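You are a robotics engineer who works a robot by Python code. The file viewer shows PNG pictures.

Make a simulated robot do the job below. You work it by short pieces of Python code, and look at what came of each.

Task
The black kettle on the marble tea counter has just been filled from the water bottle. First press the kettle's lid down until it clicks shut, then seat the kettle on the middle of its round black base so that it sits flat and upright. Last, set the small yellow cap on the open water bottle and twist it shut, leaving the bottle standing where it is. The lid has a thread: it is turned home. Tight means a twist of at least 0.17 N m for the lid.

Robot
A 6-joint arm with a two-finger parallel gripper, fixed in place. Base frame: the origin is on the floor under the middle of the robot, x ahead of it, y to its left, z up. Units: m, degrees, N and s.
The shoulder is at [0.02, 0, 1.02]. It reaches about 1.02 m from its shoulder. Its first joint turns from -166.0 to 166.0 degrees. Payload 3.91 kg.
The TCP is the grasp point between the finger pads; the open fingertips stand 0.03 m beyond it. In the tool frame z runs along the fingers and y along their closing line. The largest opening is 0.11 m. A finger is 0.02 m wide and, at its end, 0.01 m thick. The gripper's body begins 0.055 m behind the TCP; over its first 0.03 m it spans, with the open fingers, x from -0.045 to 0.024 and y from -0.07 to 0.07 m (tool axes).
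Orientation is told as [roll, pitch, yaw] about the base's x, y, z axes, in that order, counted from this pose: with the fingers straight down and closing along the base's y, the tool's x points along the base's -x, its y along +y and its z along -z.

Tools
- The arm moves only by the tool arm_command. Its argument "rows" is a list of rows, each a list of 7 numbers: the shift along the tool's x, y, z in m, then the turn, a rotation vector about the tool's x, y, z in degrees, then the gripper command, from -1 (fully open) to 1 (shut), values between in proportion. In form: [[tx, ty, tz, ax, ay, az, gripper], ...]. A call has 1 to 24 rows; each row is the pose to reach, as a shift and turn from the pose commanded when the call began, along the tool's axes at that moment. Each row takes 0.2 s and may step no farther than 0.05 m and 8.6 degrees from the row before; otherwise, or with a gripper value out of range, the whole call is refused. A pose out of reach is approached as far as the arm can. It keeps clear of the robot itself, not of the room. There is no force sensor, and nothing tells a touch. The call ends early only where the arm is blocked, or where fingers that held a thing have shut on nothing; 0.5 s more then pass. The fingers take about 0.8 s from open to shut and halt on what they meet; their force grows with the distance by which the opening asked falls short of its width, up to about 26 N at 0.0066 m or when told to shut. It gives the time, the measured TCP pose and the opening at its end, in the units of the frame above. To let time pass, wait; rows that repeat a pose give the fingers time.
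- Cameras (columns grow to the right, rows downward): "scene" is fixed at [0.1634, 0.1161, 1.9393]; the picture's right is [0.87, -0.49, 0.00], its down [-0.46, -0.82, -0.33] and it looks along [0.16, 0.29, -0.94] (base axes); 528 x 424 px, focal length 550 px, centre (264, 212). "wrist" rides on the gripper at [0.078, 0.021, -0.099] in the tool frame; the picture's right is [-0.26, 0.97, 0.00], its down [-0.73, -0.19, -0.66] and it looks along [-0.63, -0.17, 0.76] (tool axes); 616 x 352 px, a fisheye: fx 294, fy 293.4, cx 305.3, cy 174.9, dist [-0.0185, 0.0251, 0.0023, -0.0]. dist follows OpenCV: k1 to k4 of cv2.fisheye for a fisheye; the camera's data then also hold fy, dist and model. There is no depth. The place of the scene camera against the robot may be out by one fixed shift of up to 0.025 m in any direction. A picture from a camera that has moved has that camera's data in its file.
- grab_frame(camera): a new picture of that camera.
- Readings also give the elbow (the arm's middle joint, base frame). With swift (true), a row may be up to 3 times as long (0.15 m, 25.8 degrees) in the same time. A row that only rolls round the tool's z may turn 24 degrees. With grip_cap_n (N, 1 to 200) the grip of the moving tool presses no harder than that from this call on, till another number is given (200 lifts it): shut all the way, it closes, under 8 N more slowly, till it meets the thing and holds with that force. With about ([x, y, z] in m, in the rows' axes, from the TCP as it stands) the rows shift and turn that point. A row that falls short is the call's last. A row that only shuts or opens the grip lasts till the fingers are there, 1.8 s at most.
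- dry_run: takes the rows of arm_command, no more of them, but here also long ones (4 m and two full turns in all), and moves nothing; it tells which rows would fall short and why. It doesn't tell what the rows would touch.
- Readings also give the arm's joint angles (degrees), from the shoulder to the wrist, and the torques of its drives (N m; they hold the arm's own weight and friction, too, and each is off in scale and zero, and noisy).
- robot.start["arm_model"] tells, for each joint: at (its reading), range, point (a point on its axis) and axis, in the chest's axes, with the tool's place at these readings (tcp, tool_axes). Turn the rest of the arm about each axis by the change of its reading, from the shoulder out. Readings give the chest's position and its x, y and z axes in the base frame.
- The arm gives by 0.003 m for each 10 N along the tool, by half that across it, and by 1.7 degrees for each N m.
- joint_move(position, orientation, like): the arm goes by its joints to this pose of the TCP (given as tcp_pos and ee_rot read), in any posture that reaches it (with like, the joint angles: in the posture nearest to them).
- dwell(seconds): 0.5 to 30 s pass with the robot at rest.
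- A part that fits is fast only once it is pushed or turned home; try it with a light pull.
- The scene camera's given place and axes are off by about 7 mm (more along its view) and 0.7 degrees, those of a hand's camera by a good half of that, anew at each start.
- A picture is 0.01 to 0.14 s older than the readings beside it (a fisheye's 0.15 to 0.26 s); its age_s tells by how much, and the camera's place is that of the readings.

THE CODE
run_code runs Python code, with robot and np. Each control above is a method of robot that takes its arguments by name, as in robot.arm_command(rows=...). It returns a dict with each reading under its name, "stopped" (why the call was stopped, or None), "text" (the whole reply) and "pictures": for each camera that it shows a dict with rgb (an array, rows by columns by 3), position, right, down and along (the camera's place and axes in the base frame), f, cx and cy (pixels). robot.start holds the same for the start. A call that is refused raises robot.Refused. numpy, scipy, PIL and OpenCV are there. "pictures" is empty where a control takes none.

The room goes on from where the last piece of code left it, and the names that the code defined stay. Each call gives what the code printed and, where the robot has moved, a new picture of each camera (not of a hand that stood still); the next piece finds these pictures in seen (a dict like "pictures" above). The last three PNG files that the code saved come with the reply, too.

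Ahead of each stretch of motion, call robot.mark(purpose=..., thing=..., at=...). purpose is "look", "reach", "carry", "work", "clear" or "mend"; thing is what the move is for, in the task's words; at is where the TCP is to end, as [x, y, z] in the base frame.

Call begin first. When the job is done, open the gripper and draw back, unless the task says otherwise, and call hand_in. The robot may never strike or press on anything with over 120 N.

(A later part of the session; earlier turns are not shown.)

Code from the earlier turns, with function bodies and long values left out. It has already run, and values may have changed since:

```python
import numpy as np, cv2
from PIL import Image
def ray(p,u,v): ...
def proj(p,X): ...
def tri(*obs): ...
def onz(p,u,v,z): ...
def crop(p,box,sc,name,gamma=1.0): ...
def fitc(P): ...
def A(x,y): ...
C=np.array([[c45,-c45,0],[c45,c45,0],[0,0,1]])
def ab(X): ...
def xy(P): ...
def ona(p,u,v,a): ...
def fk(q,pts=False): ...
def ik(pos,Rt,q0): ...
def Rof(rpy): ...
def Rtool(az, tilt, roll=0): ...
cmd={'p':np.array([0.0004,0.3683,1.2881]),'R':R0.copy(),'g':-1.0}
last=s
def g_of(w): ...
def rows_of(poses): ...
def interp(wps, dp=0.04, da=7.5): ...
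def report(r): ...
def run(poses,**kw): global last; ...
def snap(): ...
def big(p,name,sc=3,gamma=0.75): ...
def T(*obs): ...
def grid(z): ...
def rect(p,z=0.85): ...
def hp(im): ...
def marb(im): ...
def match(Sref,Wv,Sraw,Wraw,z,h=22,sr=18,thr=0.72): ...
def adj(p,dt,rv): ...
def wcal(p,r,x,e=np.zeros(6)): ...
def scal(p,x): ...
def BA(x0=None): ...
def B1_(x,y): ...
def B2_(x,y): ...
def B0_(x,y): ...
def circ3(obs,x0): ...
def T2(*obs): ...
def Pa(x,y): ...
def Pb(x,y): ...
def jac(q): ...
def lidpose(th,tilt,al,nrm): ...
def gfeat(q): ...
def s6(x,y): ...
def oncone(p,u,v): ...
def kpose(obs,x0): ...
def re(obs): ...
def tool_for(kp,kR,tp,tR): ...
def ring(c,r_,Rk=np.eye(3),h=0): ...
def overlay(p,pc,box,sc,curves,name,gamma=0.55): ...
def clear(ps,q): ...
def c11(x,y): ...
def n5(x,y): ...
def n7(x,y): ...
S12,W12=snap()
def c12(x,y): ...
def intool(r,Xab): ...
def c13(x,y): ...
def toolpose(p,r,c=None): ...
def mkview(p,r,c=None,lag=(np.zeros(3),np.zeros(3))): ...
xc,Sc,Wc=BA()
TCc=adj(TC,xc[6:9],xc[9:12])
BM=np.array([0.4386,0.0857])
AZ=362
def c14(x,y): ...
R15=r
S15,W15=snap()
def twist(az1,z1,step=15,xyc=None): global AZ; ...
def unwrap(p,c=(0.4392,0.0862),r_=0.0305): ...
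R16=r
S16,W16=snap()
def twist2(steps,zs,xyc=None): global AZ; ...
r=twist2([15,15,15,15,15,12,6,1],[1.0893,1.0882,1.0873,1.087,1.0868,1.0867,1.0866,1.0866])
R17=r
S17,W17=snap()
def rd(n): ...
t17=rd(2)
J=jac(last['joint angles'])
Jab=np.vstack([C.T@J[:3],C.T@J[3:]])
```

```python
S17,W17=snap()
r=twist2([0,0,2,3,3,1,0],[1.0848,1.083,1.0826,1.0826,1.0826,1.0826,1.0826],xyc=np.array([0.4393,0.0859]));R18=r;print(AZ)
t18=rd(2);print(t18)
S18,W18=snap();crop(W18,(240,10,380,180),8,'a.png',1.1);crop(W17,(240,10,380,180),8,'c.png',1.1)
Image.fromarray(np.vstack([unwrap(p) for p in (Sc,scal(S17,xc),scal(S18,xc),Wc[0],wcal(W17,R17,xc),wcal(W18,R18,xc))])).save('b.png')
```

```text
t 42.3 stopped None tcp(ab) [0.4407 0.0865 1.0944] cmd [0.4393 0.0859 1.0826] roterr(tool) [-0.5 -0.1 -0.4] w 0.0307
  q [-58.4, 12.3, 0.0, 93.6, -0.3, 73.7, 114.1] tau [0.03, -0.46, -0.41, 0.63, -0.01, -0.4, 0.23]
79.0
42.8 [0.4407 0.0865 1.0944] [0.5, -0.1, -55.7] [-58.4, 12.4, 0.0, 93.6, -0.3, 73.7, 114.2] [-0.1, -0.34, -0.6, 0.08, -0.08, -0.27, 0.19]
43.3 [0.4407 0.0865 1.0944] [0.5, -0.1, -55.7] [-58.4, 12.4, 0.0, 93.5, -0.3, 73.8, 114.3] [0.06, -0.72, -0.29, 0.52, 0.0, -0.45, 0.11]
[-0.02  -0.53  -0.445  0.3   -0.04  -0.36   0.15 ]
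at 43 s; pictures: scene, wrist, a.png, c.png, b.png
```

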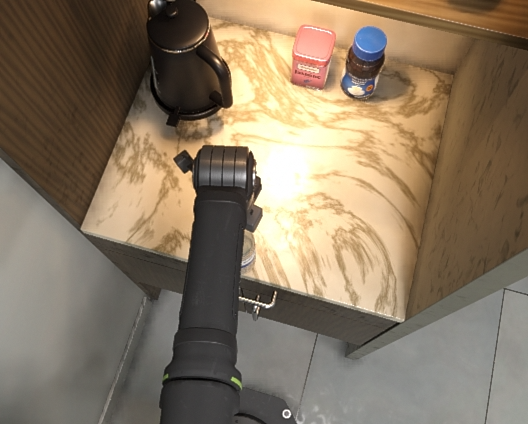

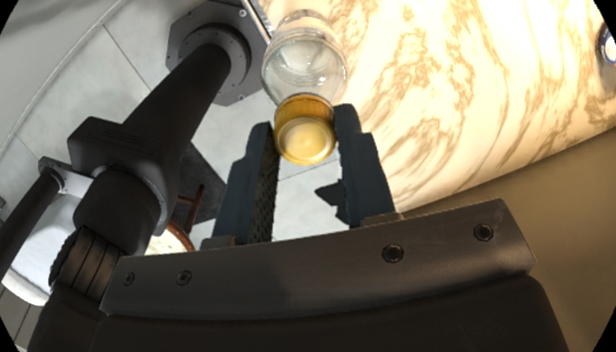

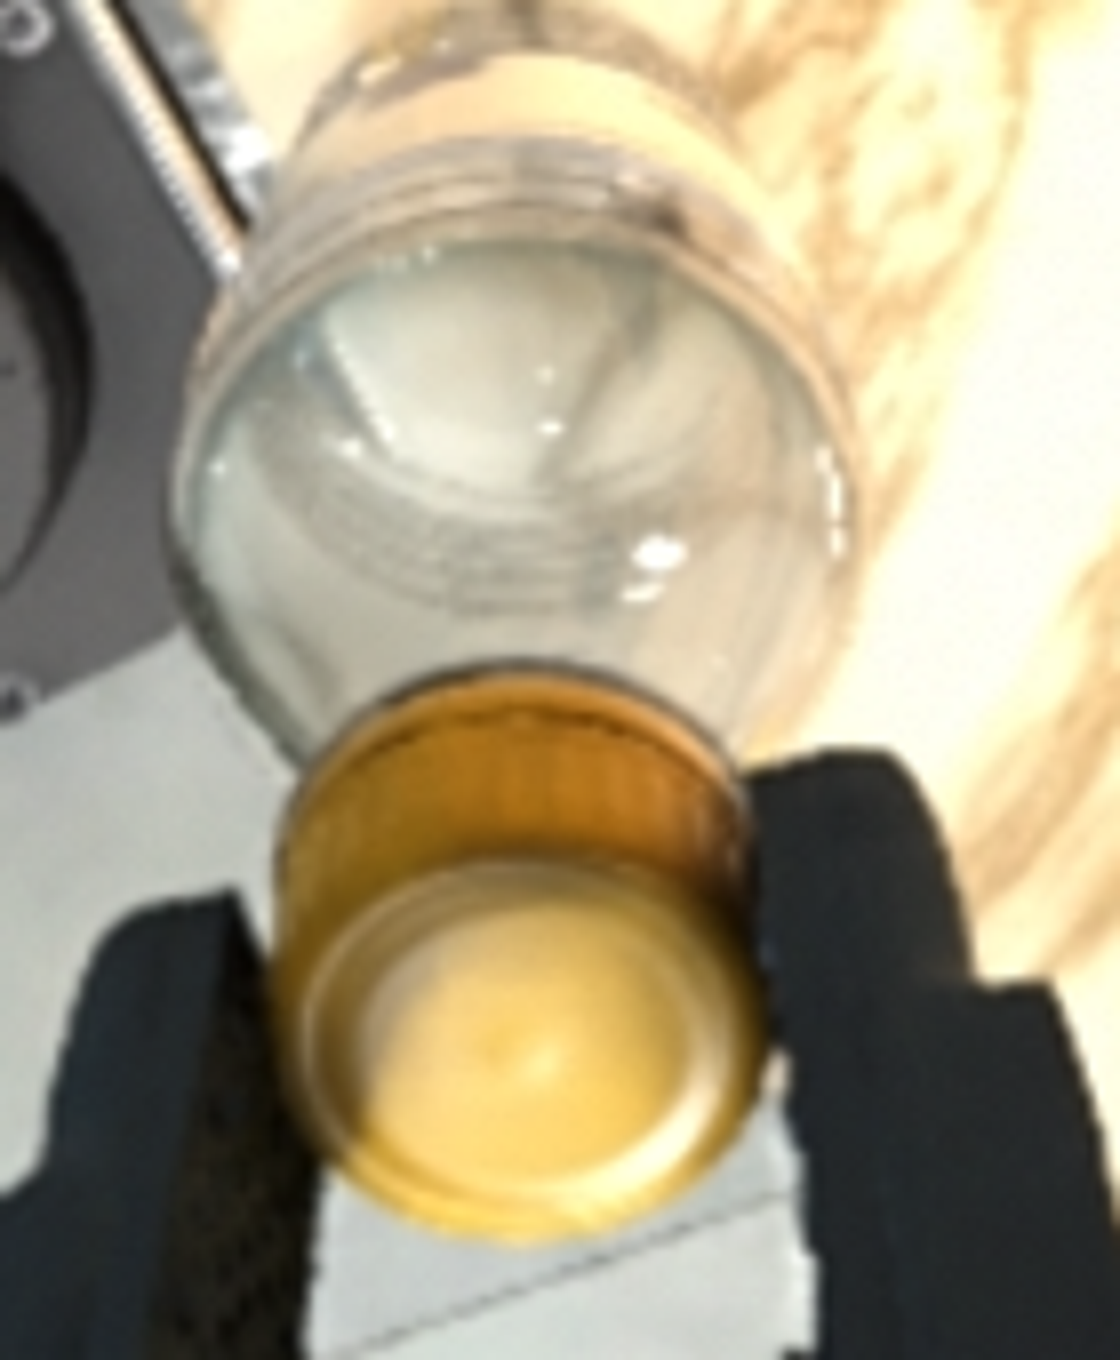

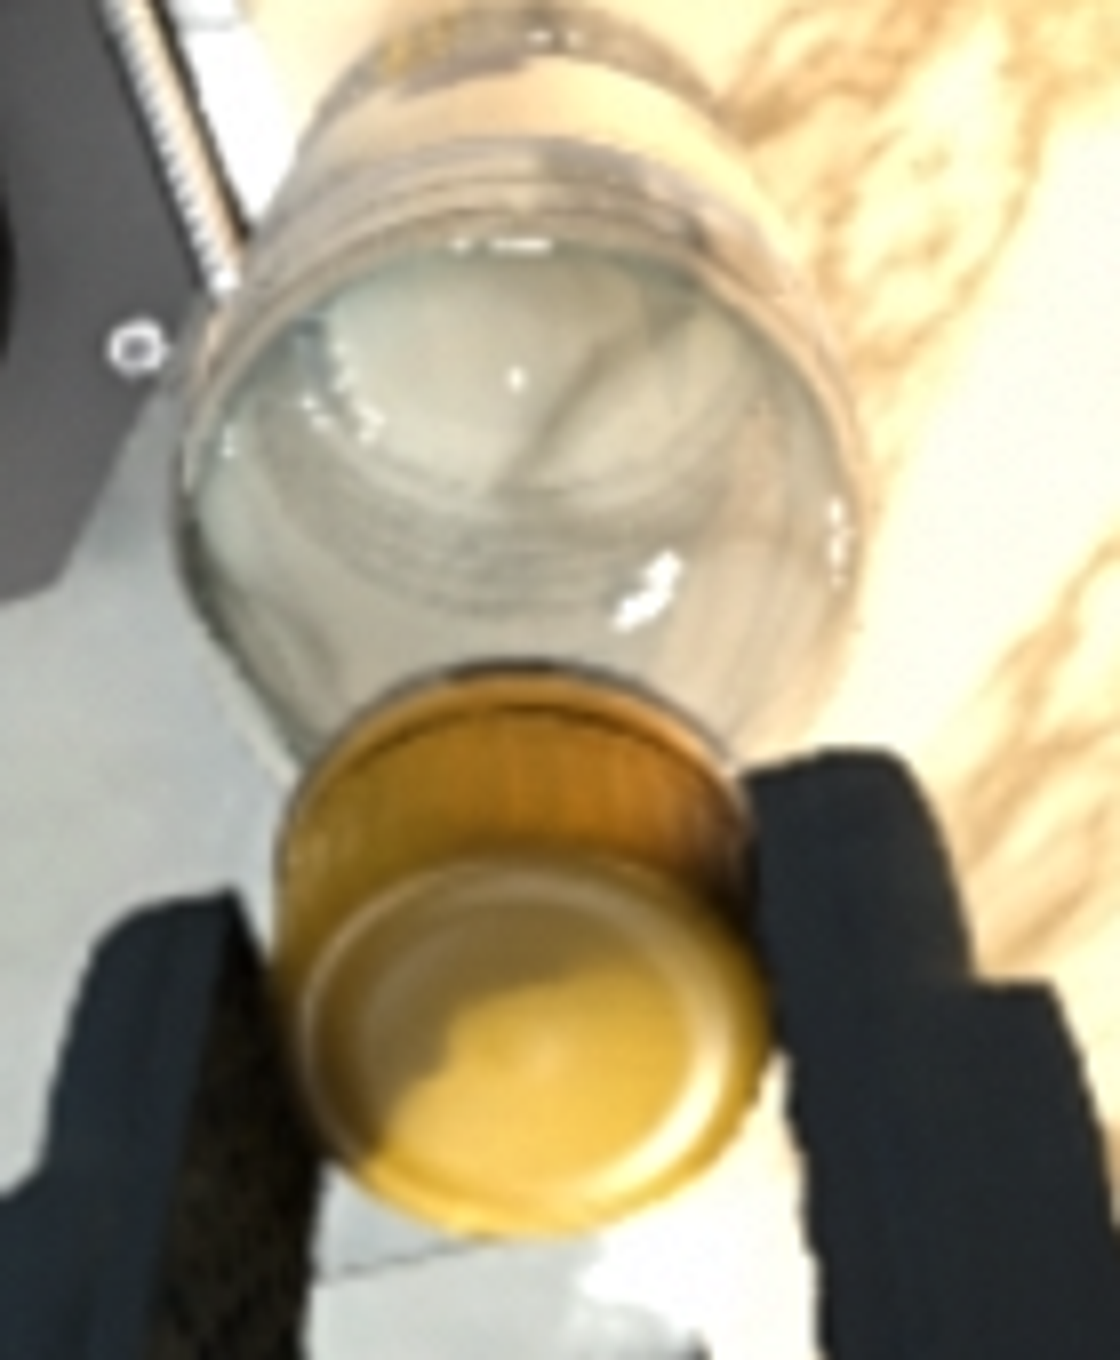

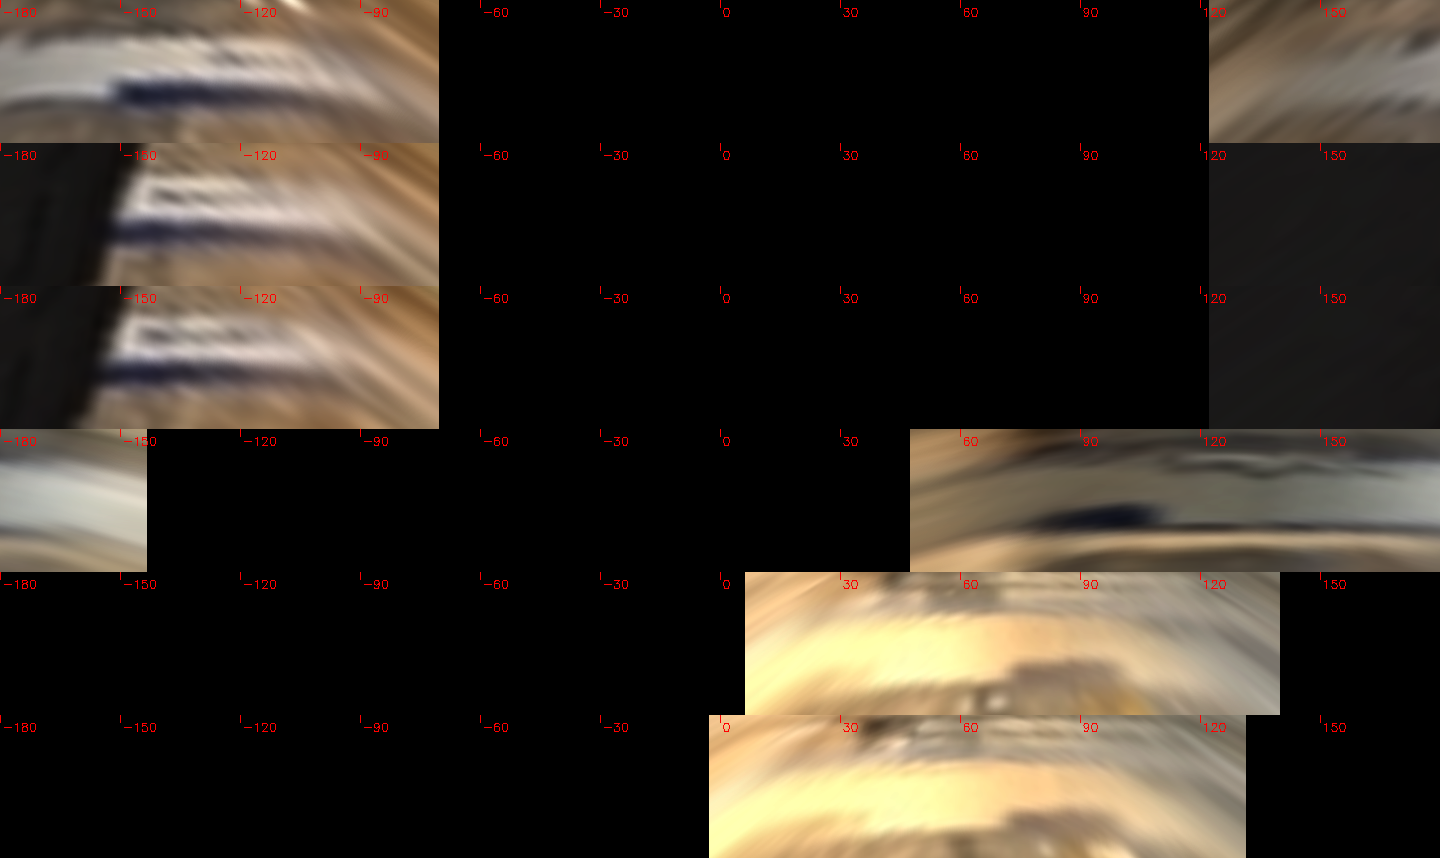

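```python
r=twist2([2,3,3,2,0],[1.082,1.0816,1.0816,1.0816,1.0816],xyc=np.array([0.4392,0.0859]));R19=r;print(AZ)
t19=rd(2);print(t19)
S19,W19=snap();crop(W19,(240,10,380,180),8,'a.png',1.1)
Image.fromarray(np.vstack([unwrap(p) for p in (Sc,scal(S17,xc),scal(S18,xc),scal(S19,xc),Wc[0],wcal(W17,R17,xc),wcal(W18,R18,xc),wcal(W19,R19,xc))])).save('b.png')
def ribs(p):
    a_=np.radians(np.arange(-45,75,0.1));zz=np.linspace(0.024,0.031,50);A_,Z_=np.meshgrid(a_,zz)
    uv=proj(TCc,np.stack([.0154*np.cos(A_),.0154*np.sin(A_),Z_],-1).reshape(-1,3)).reshape(*A_.shape,2).astype(np.float32)-.5
    g=cv2.remap(p['rgb'][...,:2].mean(2).astype(np.float32),uv[...,0],uv[...,1],cv2.INTER_CUBIC);g=g/cv2.GaussianBlur(g,(0,0),sigmaX=60,sigmaY=1)
    return np.clip(128+(g-1)*1500,0,255).astype(np.uint8)
Image.fromarray(np.vstack([ribs(p) for p in (W12,W15,W16,W17,W18,W19)])).save('c.png')
```

```text
t 44.4 stopped None tcp(ab) [0.4401 0.0874 1.0927] cmd [0.4392 0.0859 1.0816] roterr(tool) [-0.4  0.4 -0.6] w 0.0304
  q [-58.2, 12.3, 0.0, 93.8, 0.1, 73.3, 123.6] tau [-0.03, -1.63, 0.1, -0.02, -0.14, -0.33, 0.39]
69.0
44.9 [0.4402 0.0874 1.0928] [0.4, 0.4, -65.7] [-58.2, 12.3, 0.0, 93.8, 0.1, 73.3, 123.8] [-0.51, -1.39, -0.31, -0.28, -0.12, -0.12, 0.27]
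45.4 [0.4402 0.0874 1.0927] [0.4, 0.3, -65.5] [-58.2, 12.3, 0.0, 93.8, 0.0, 73.3, 123.9] [0.32, -1.72, -0.53, -0.25, -0.14, -0.29, 0.26]
[-0.095 -1.555 -0.42  -0.265 -0.13  -0.205  0.265]
at 45 s; pictures: scene, wrist, a.png, b.png, c.png
```

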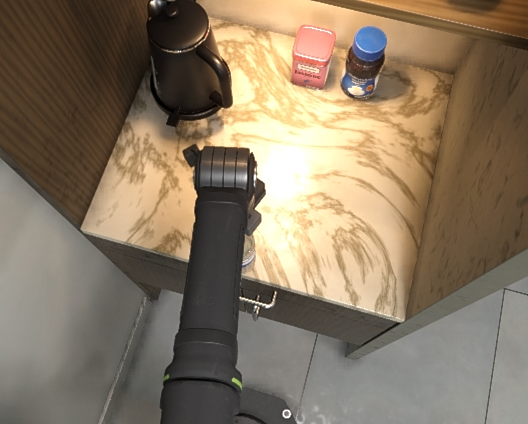

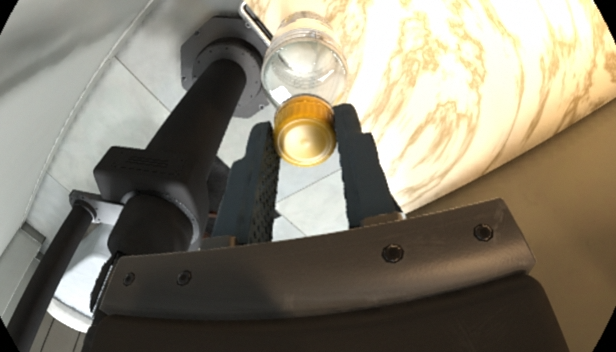

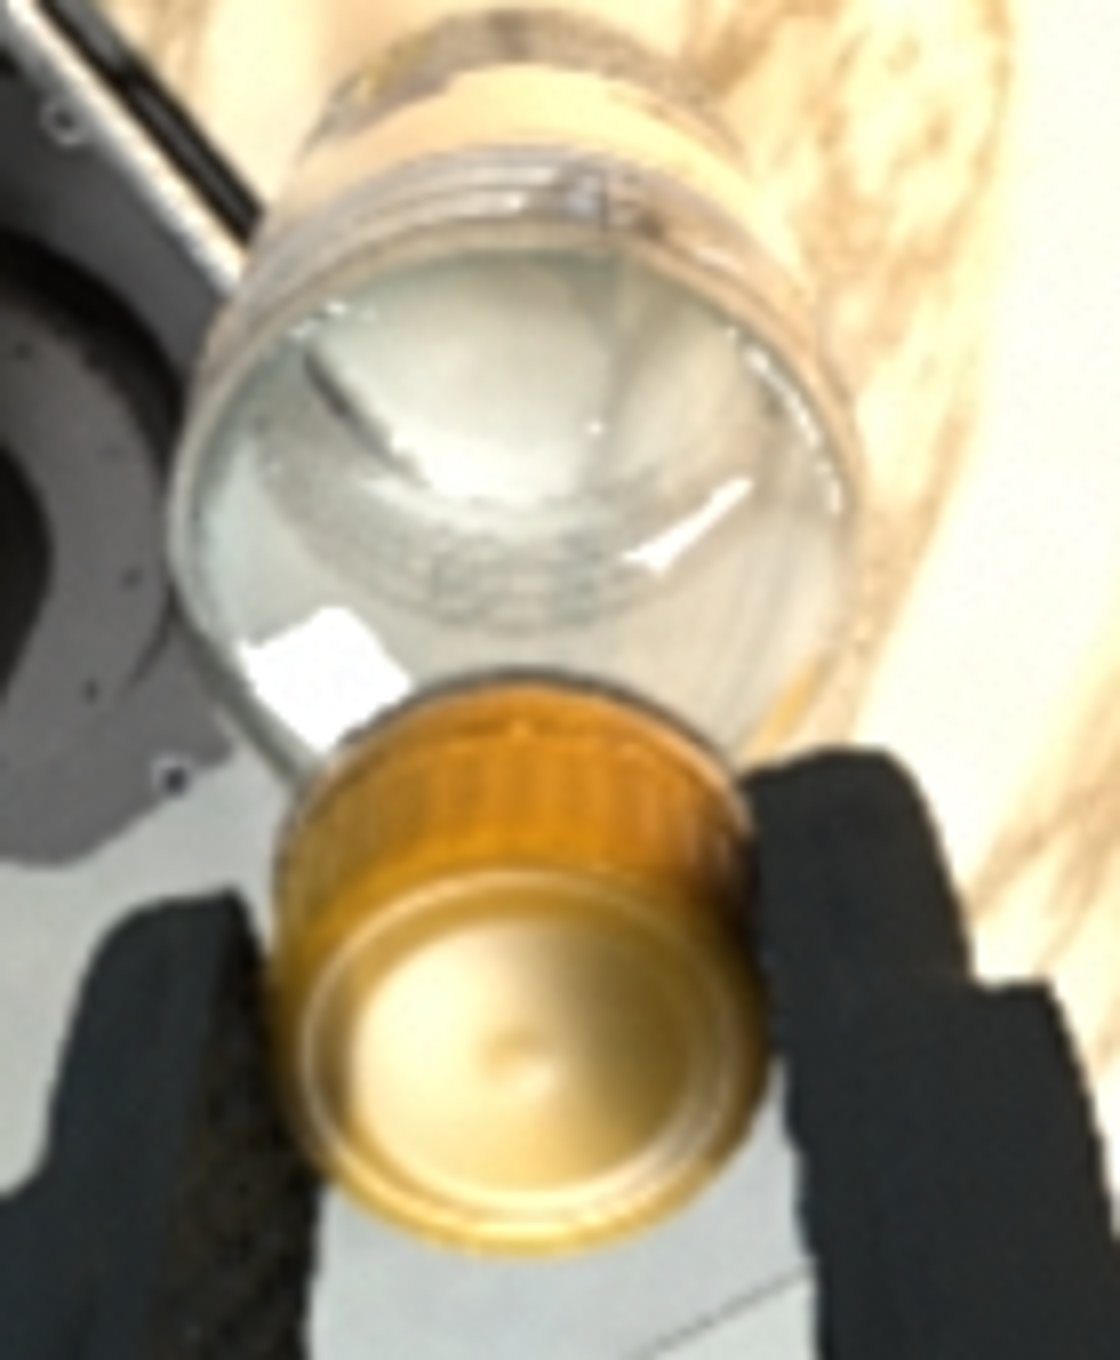

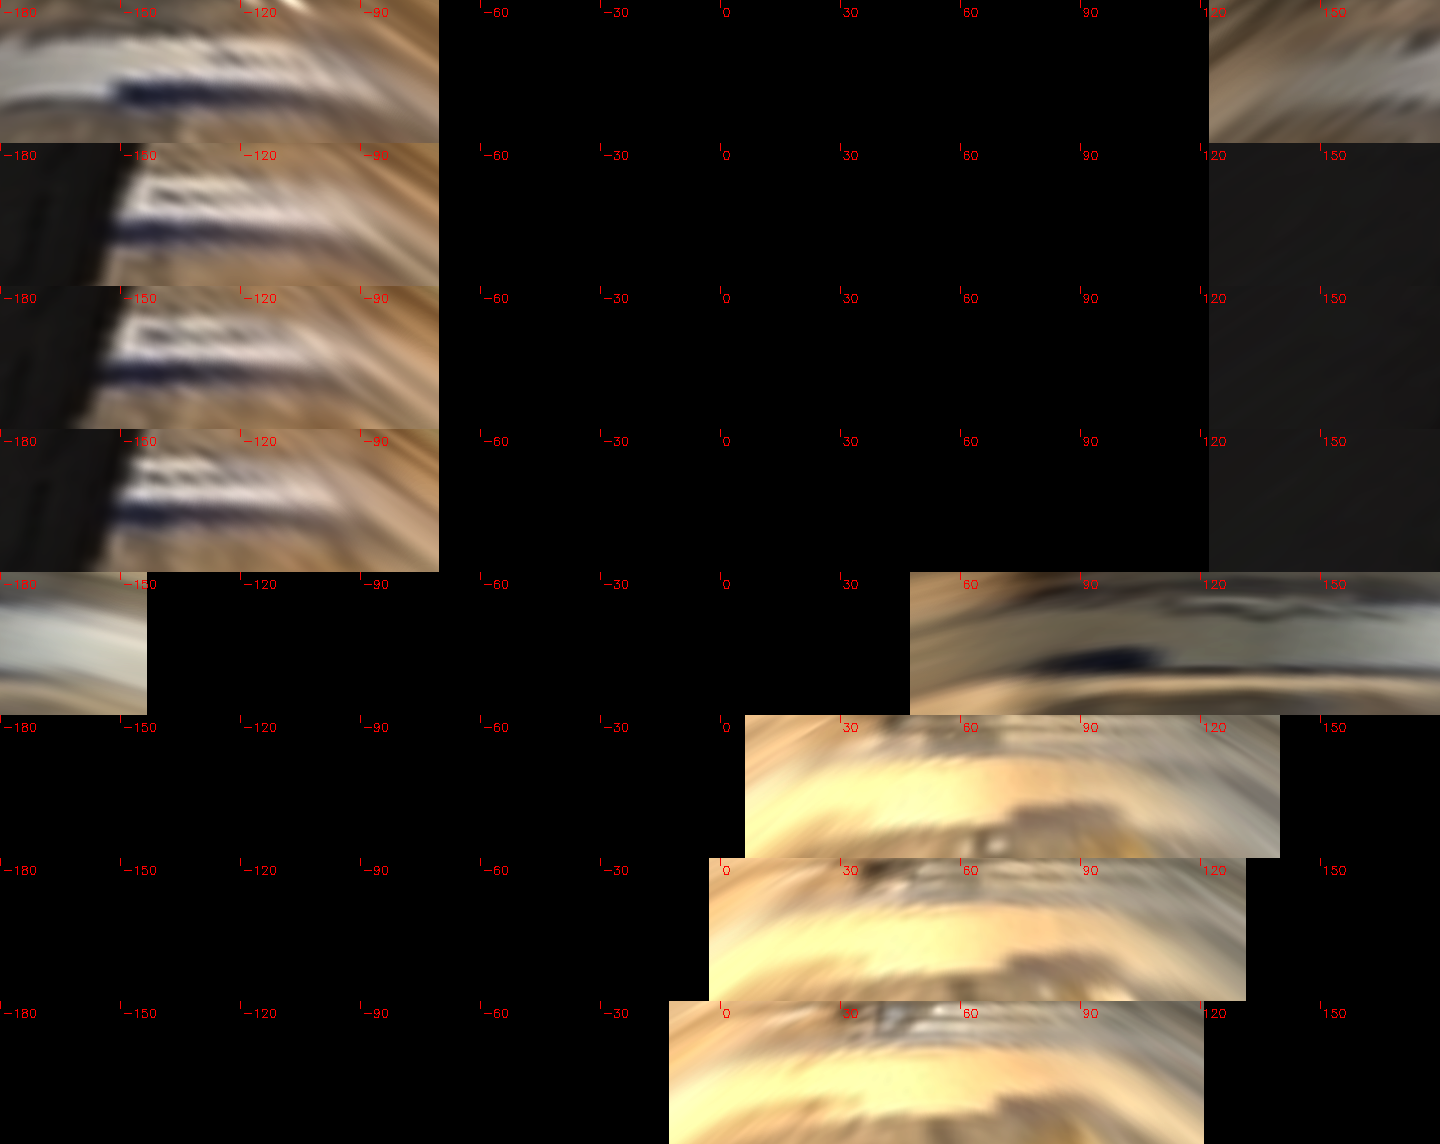

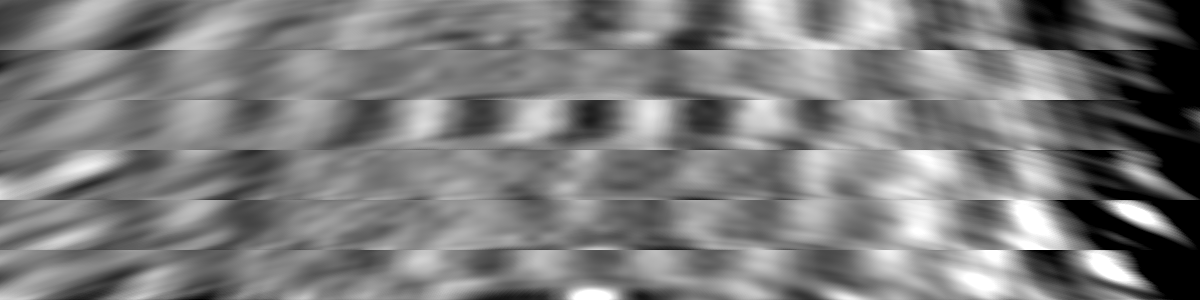

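```python
robot.mark(purpose='clear',thing="yellow cap",at=list(map(float,xy((0.385,0.175,1.21)))))
c=(0.4396,0.0865);Rn=cmd['R']
ps=[(xy((*c,z)),Rn,1.0) for z in (1.086,1.090,1.0922)]+[(xy((*c,1.0922)),Rn,g_of(0.06))]
ps+=[(xy(P_),Rn,g_) for P_,g_ in [((*c,1.10),g_of(.07)),((*c,1.125),g_of(.085)),((0.436,0.092,1.158),g_of(.1)),((0.422,0.115,1.187),-1),((0.403,0.146,1.204),-1),((0.389,0.168,1.209),-1),((0.385,0.175,1.21),-1)]]
r=run(ps);R20=r
S20,W20=snap();big(S20,'s.png');big(W20,'w.png',gamma=1.0)
Image.fromarray(np.vstack([unwrap(p) for p in (Sc,scal(S20,xc))])).save('b.png')
```

```text
t 48.4 stopped None tcp(ab) [0.3847 0.1752 1.2088] cmd [0.385 0.175 1.21 ] roterr(tool) [-0.3  0.  -0.3] w 0.1095
  q [-72.0, 6.2, 0.0, 83.4, -0.1, 90.3, 137.8] tau [0.17, -8.45, -0.28, -7.77, 0.01, -0.07, -0.07]
at 48 s; pictures: scene, wrist, s.png, w.png, b.png
```

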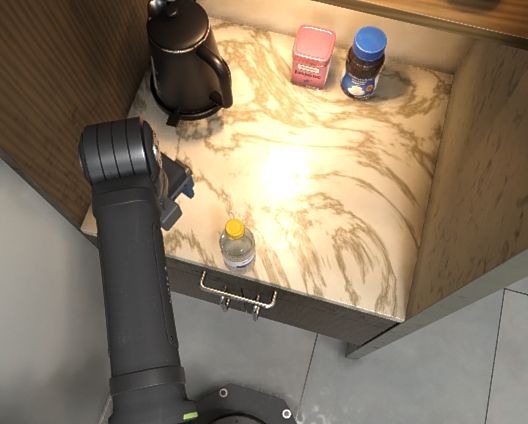

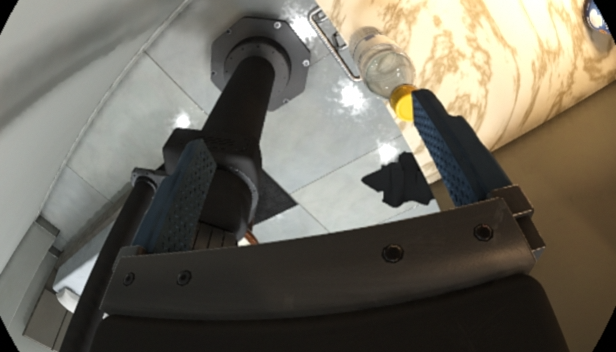

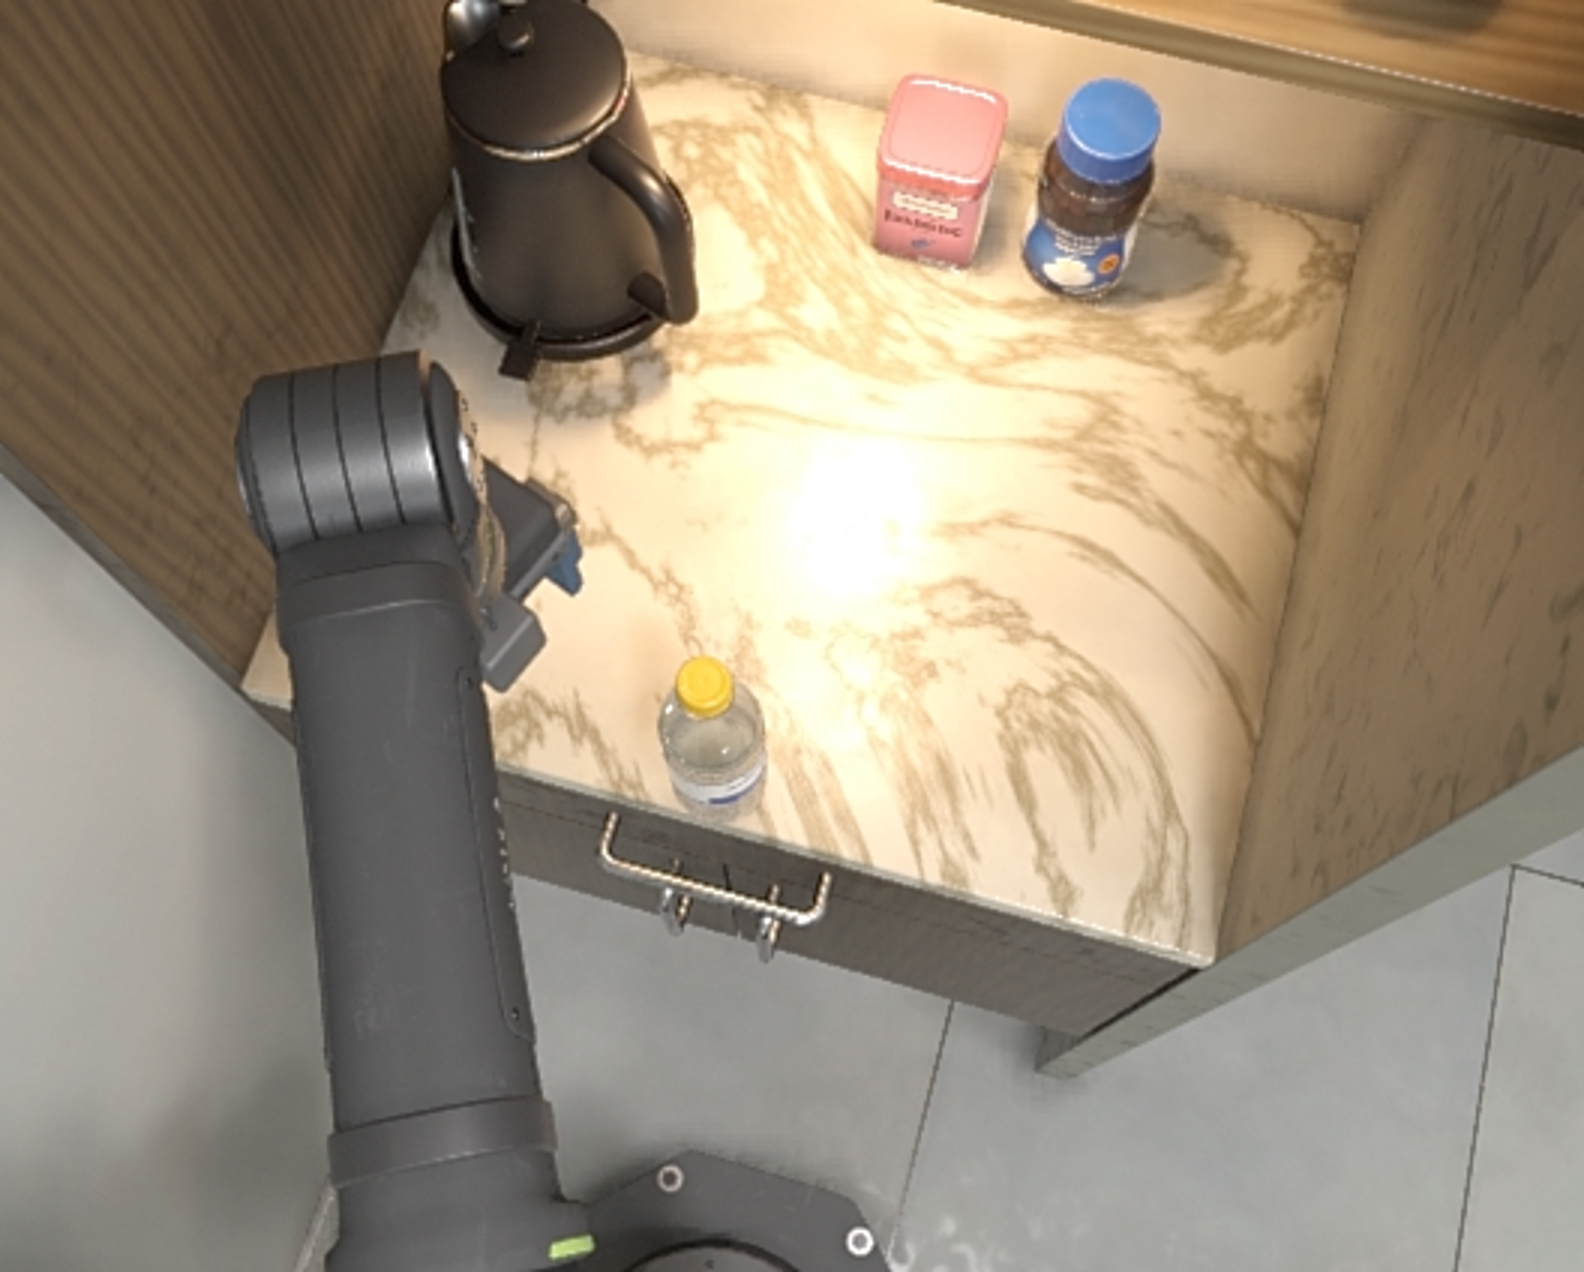

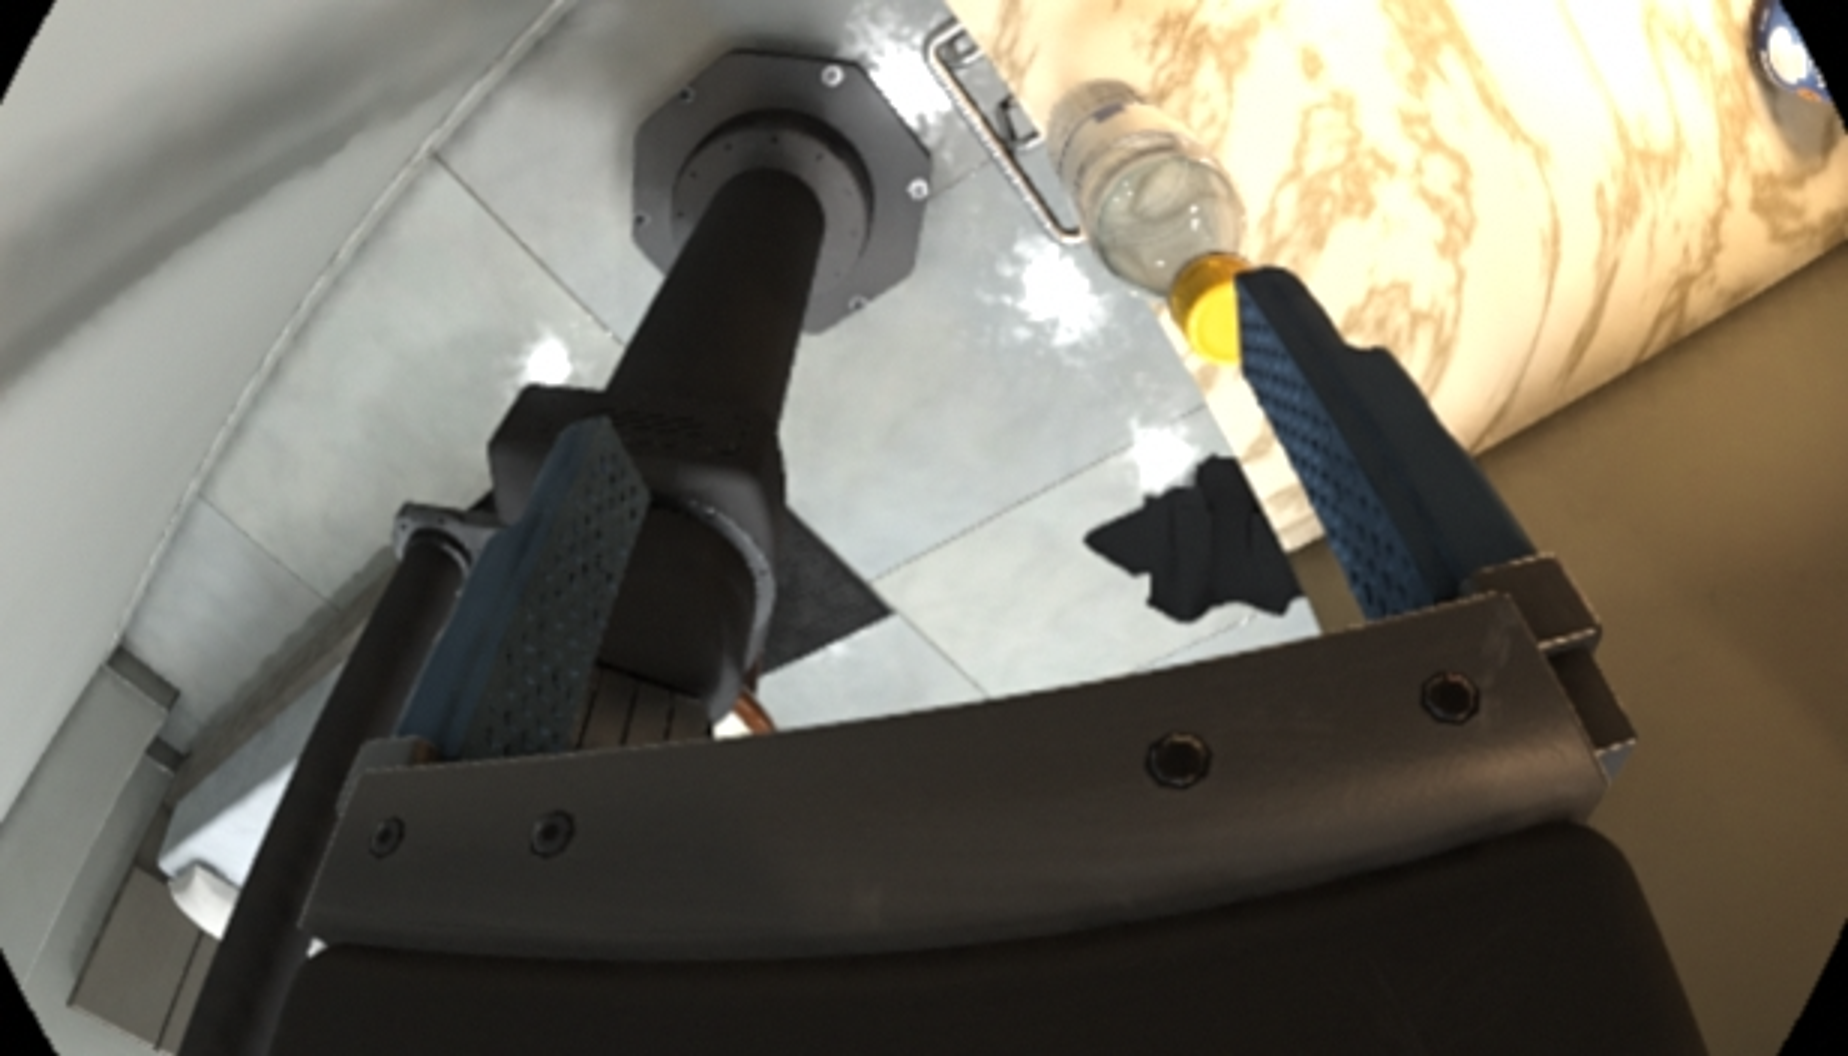

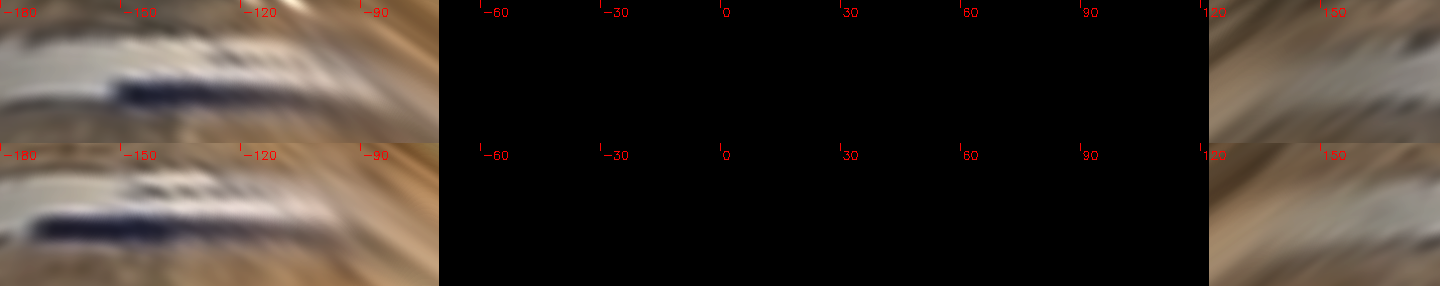

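Request:
hand_in()

```text
Handed in.
```

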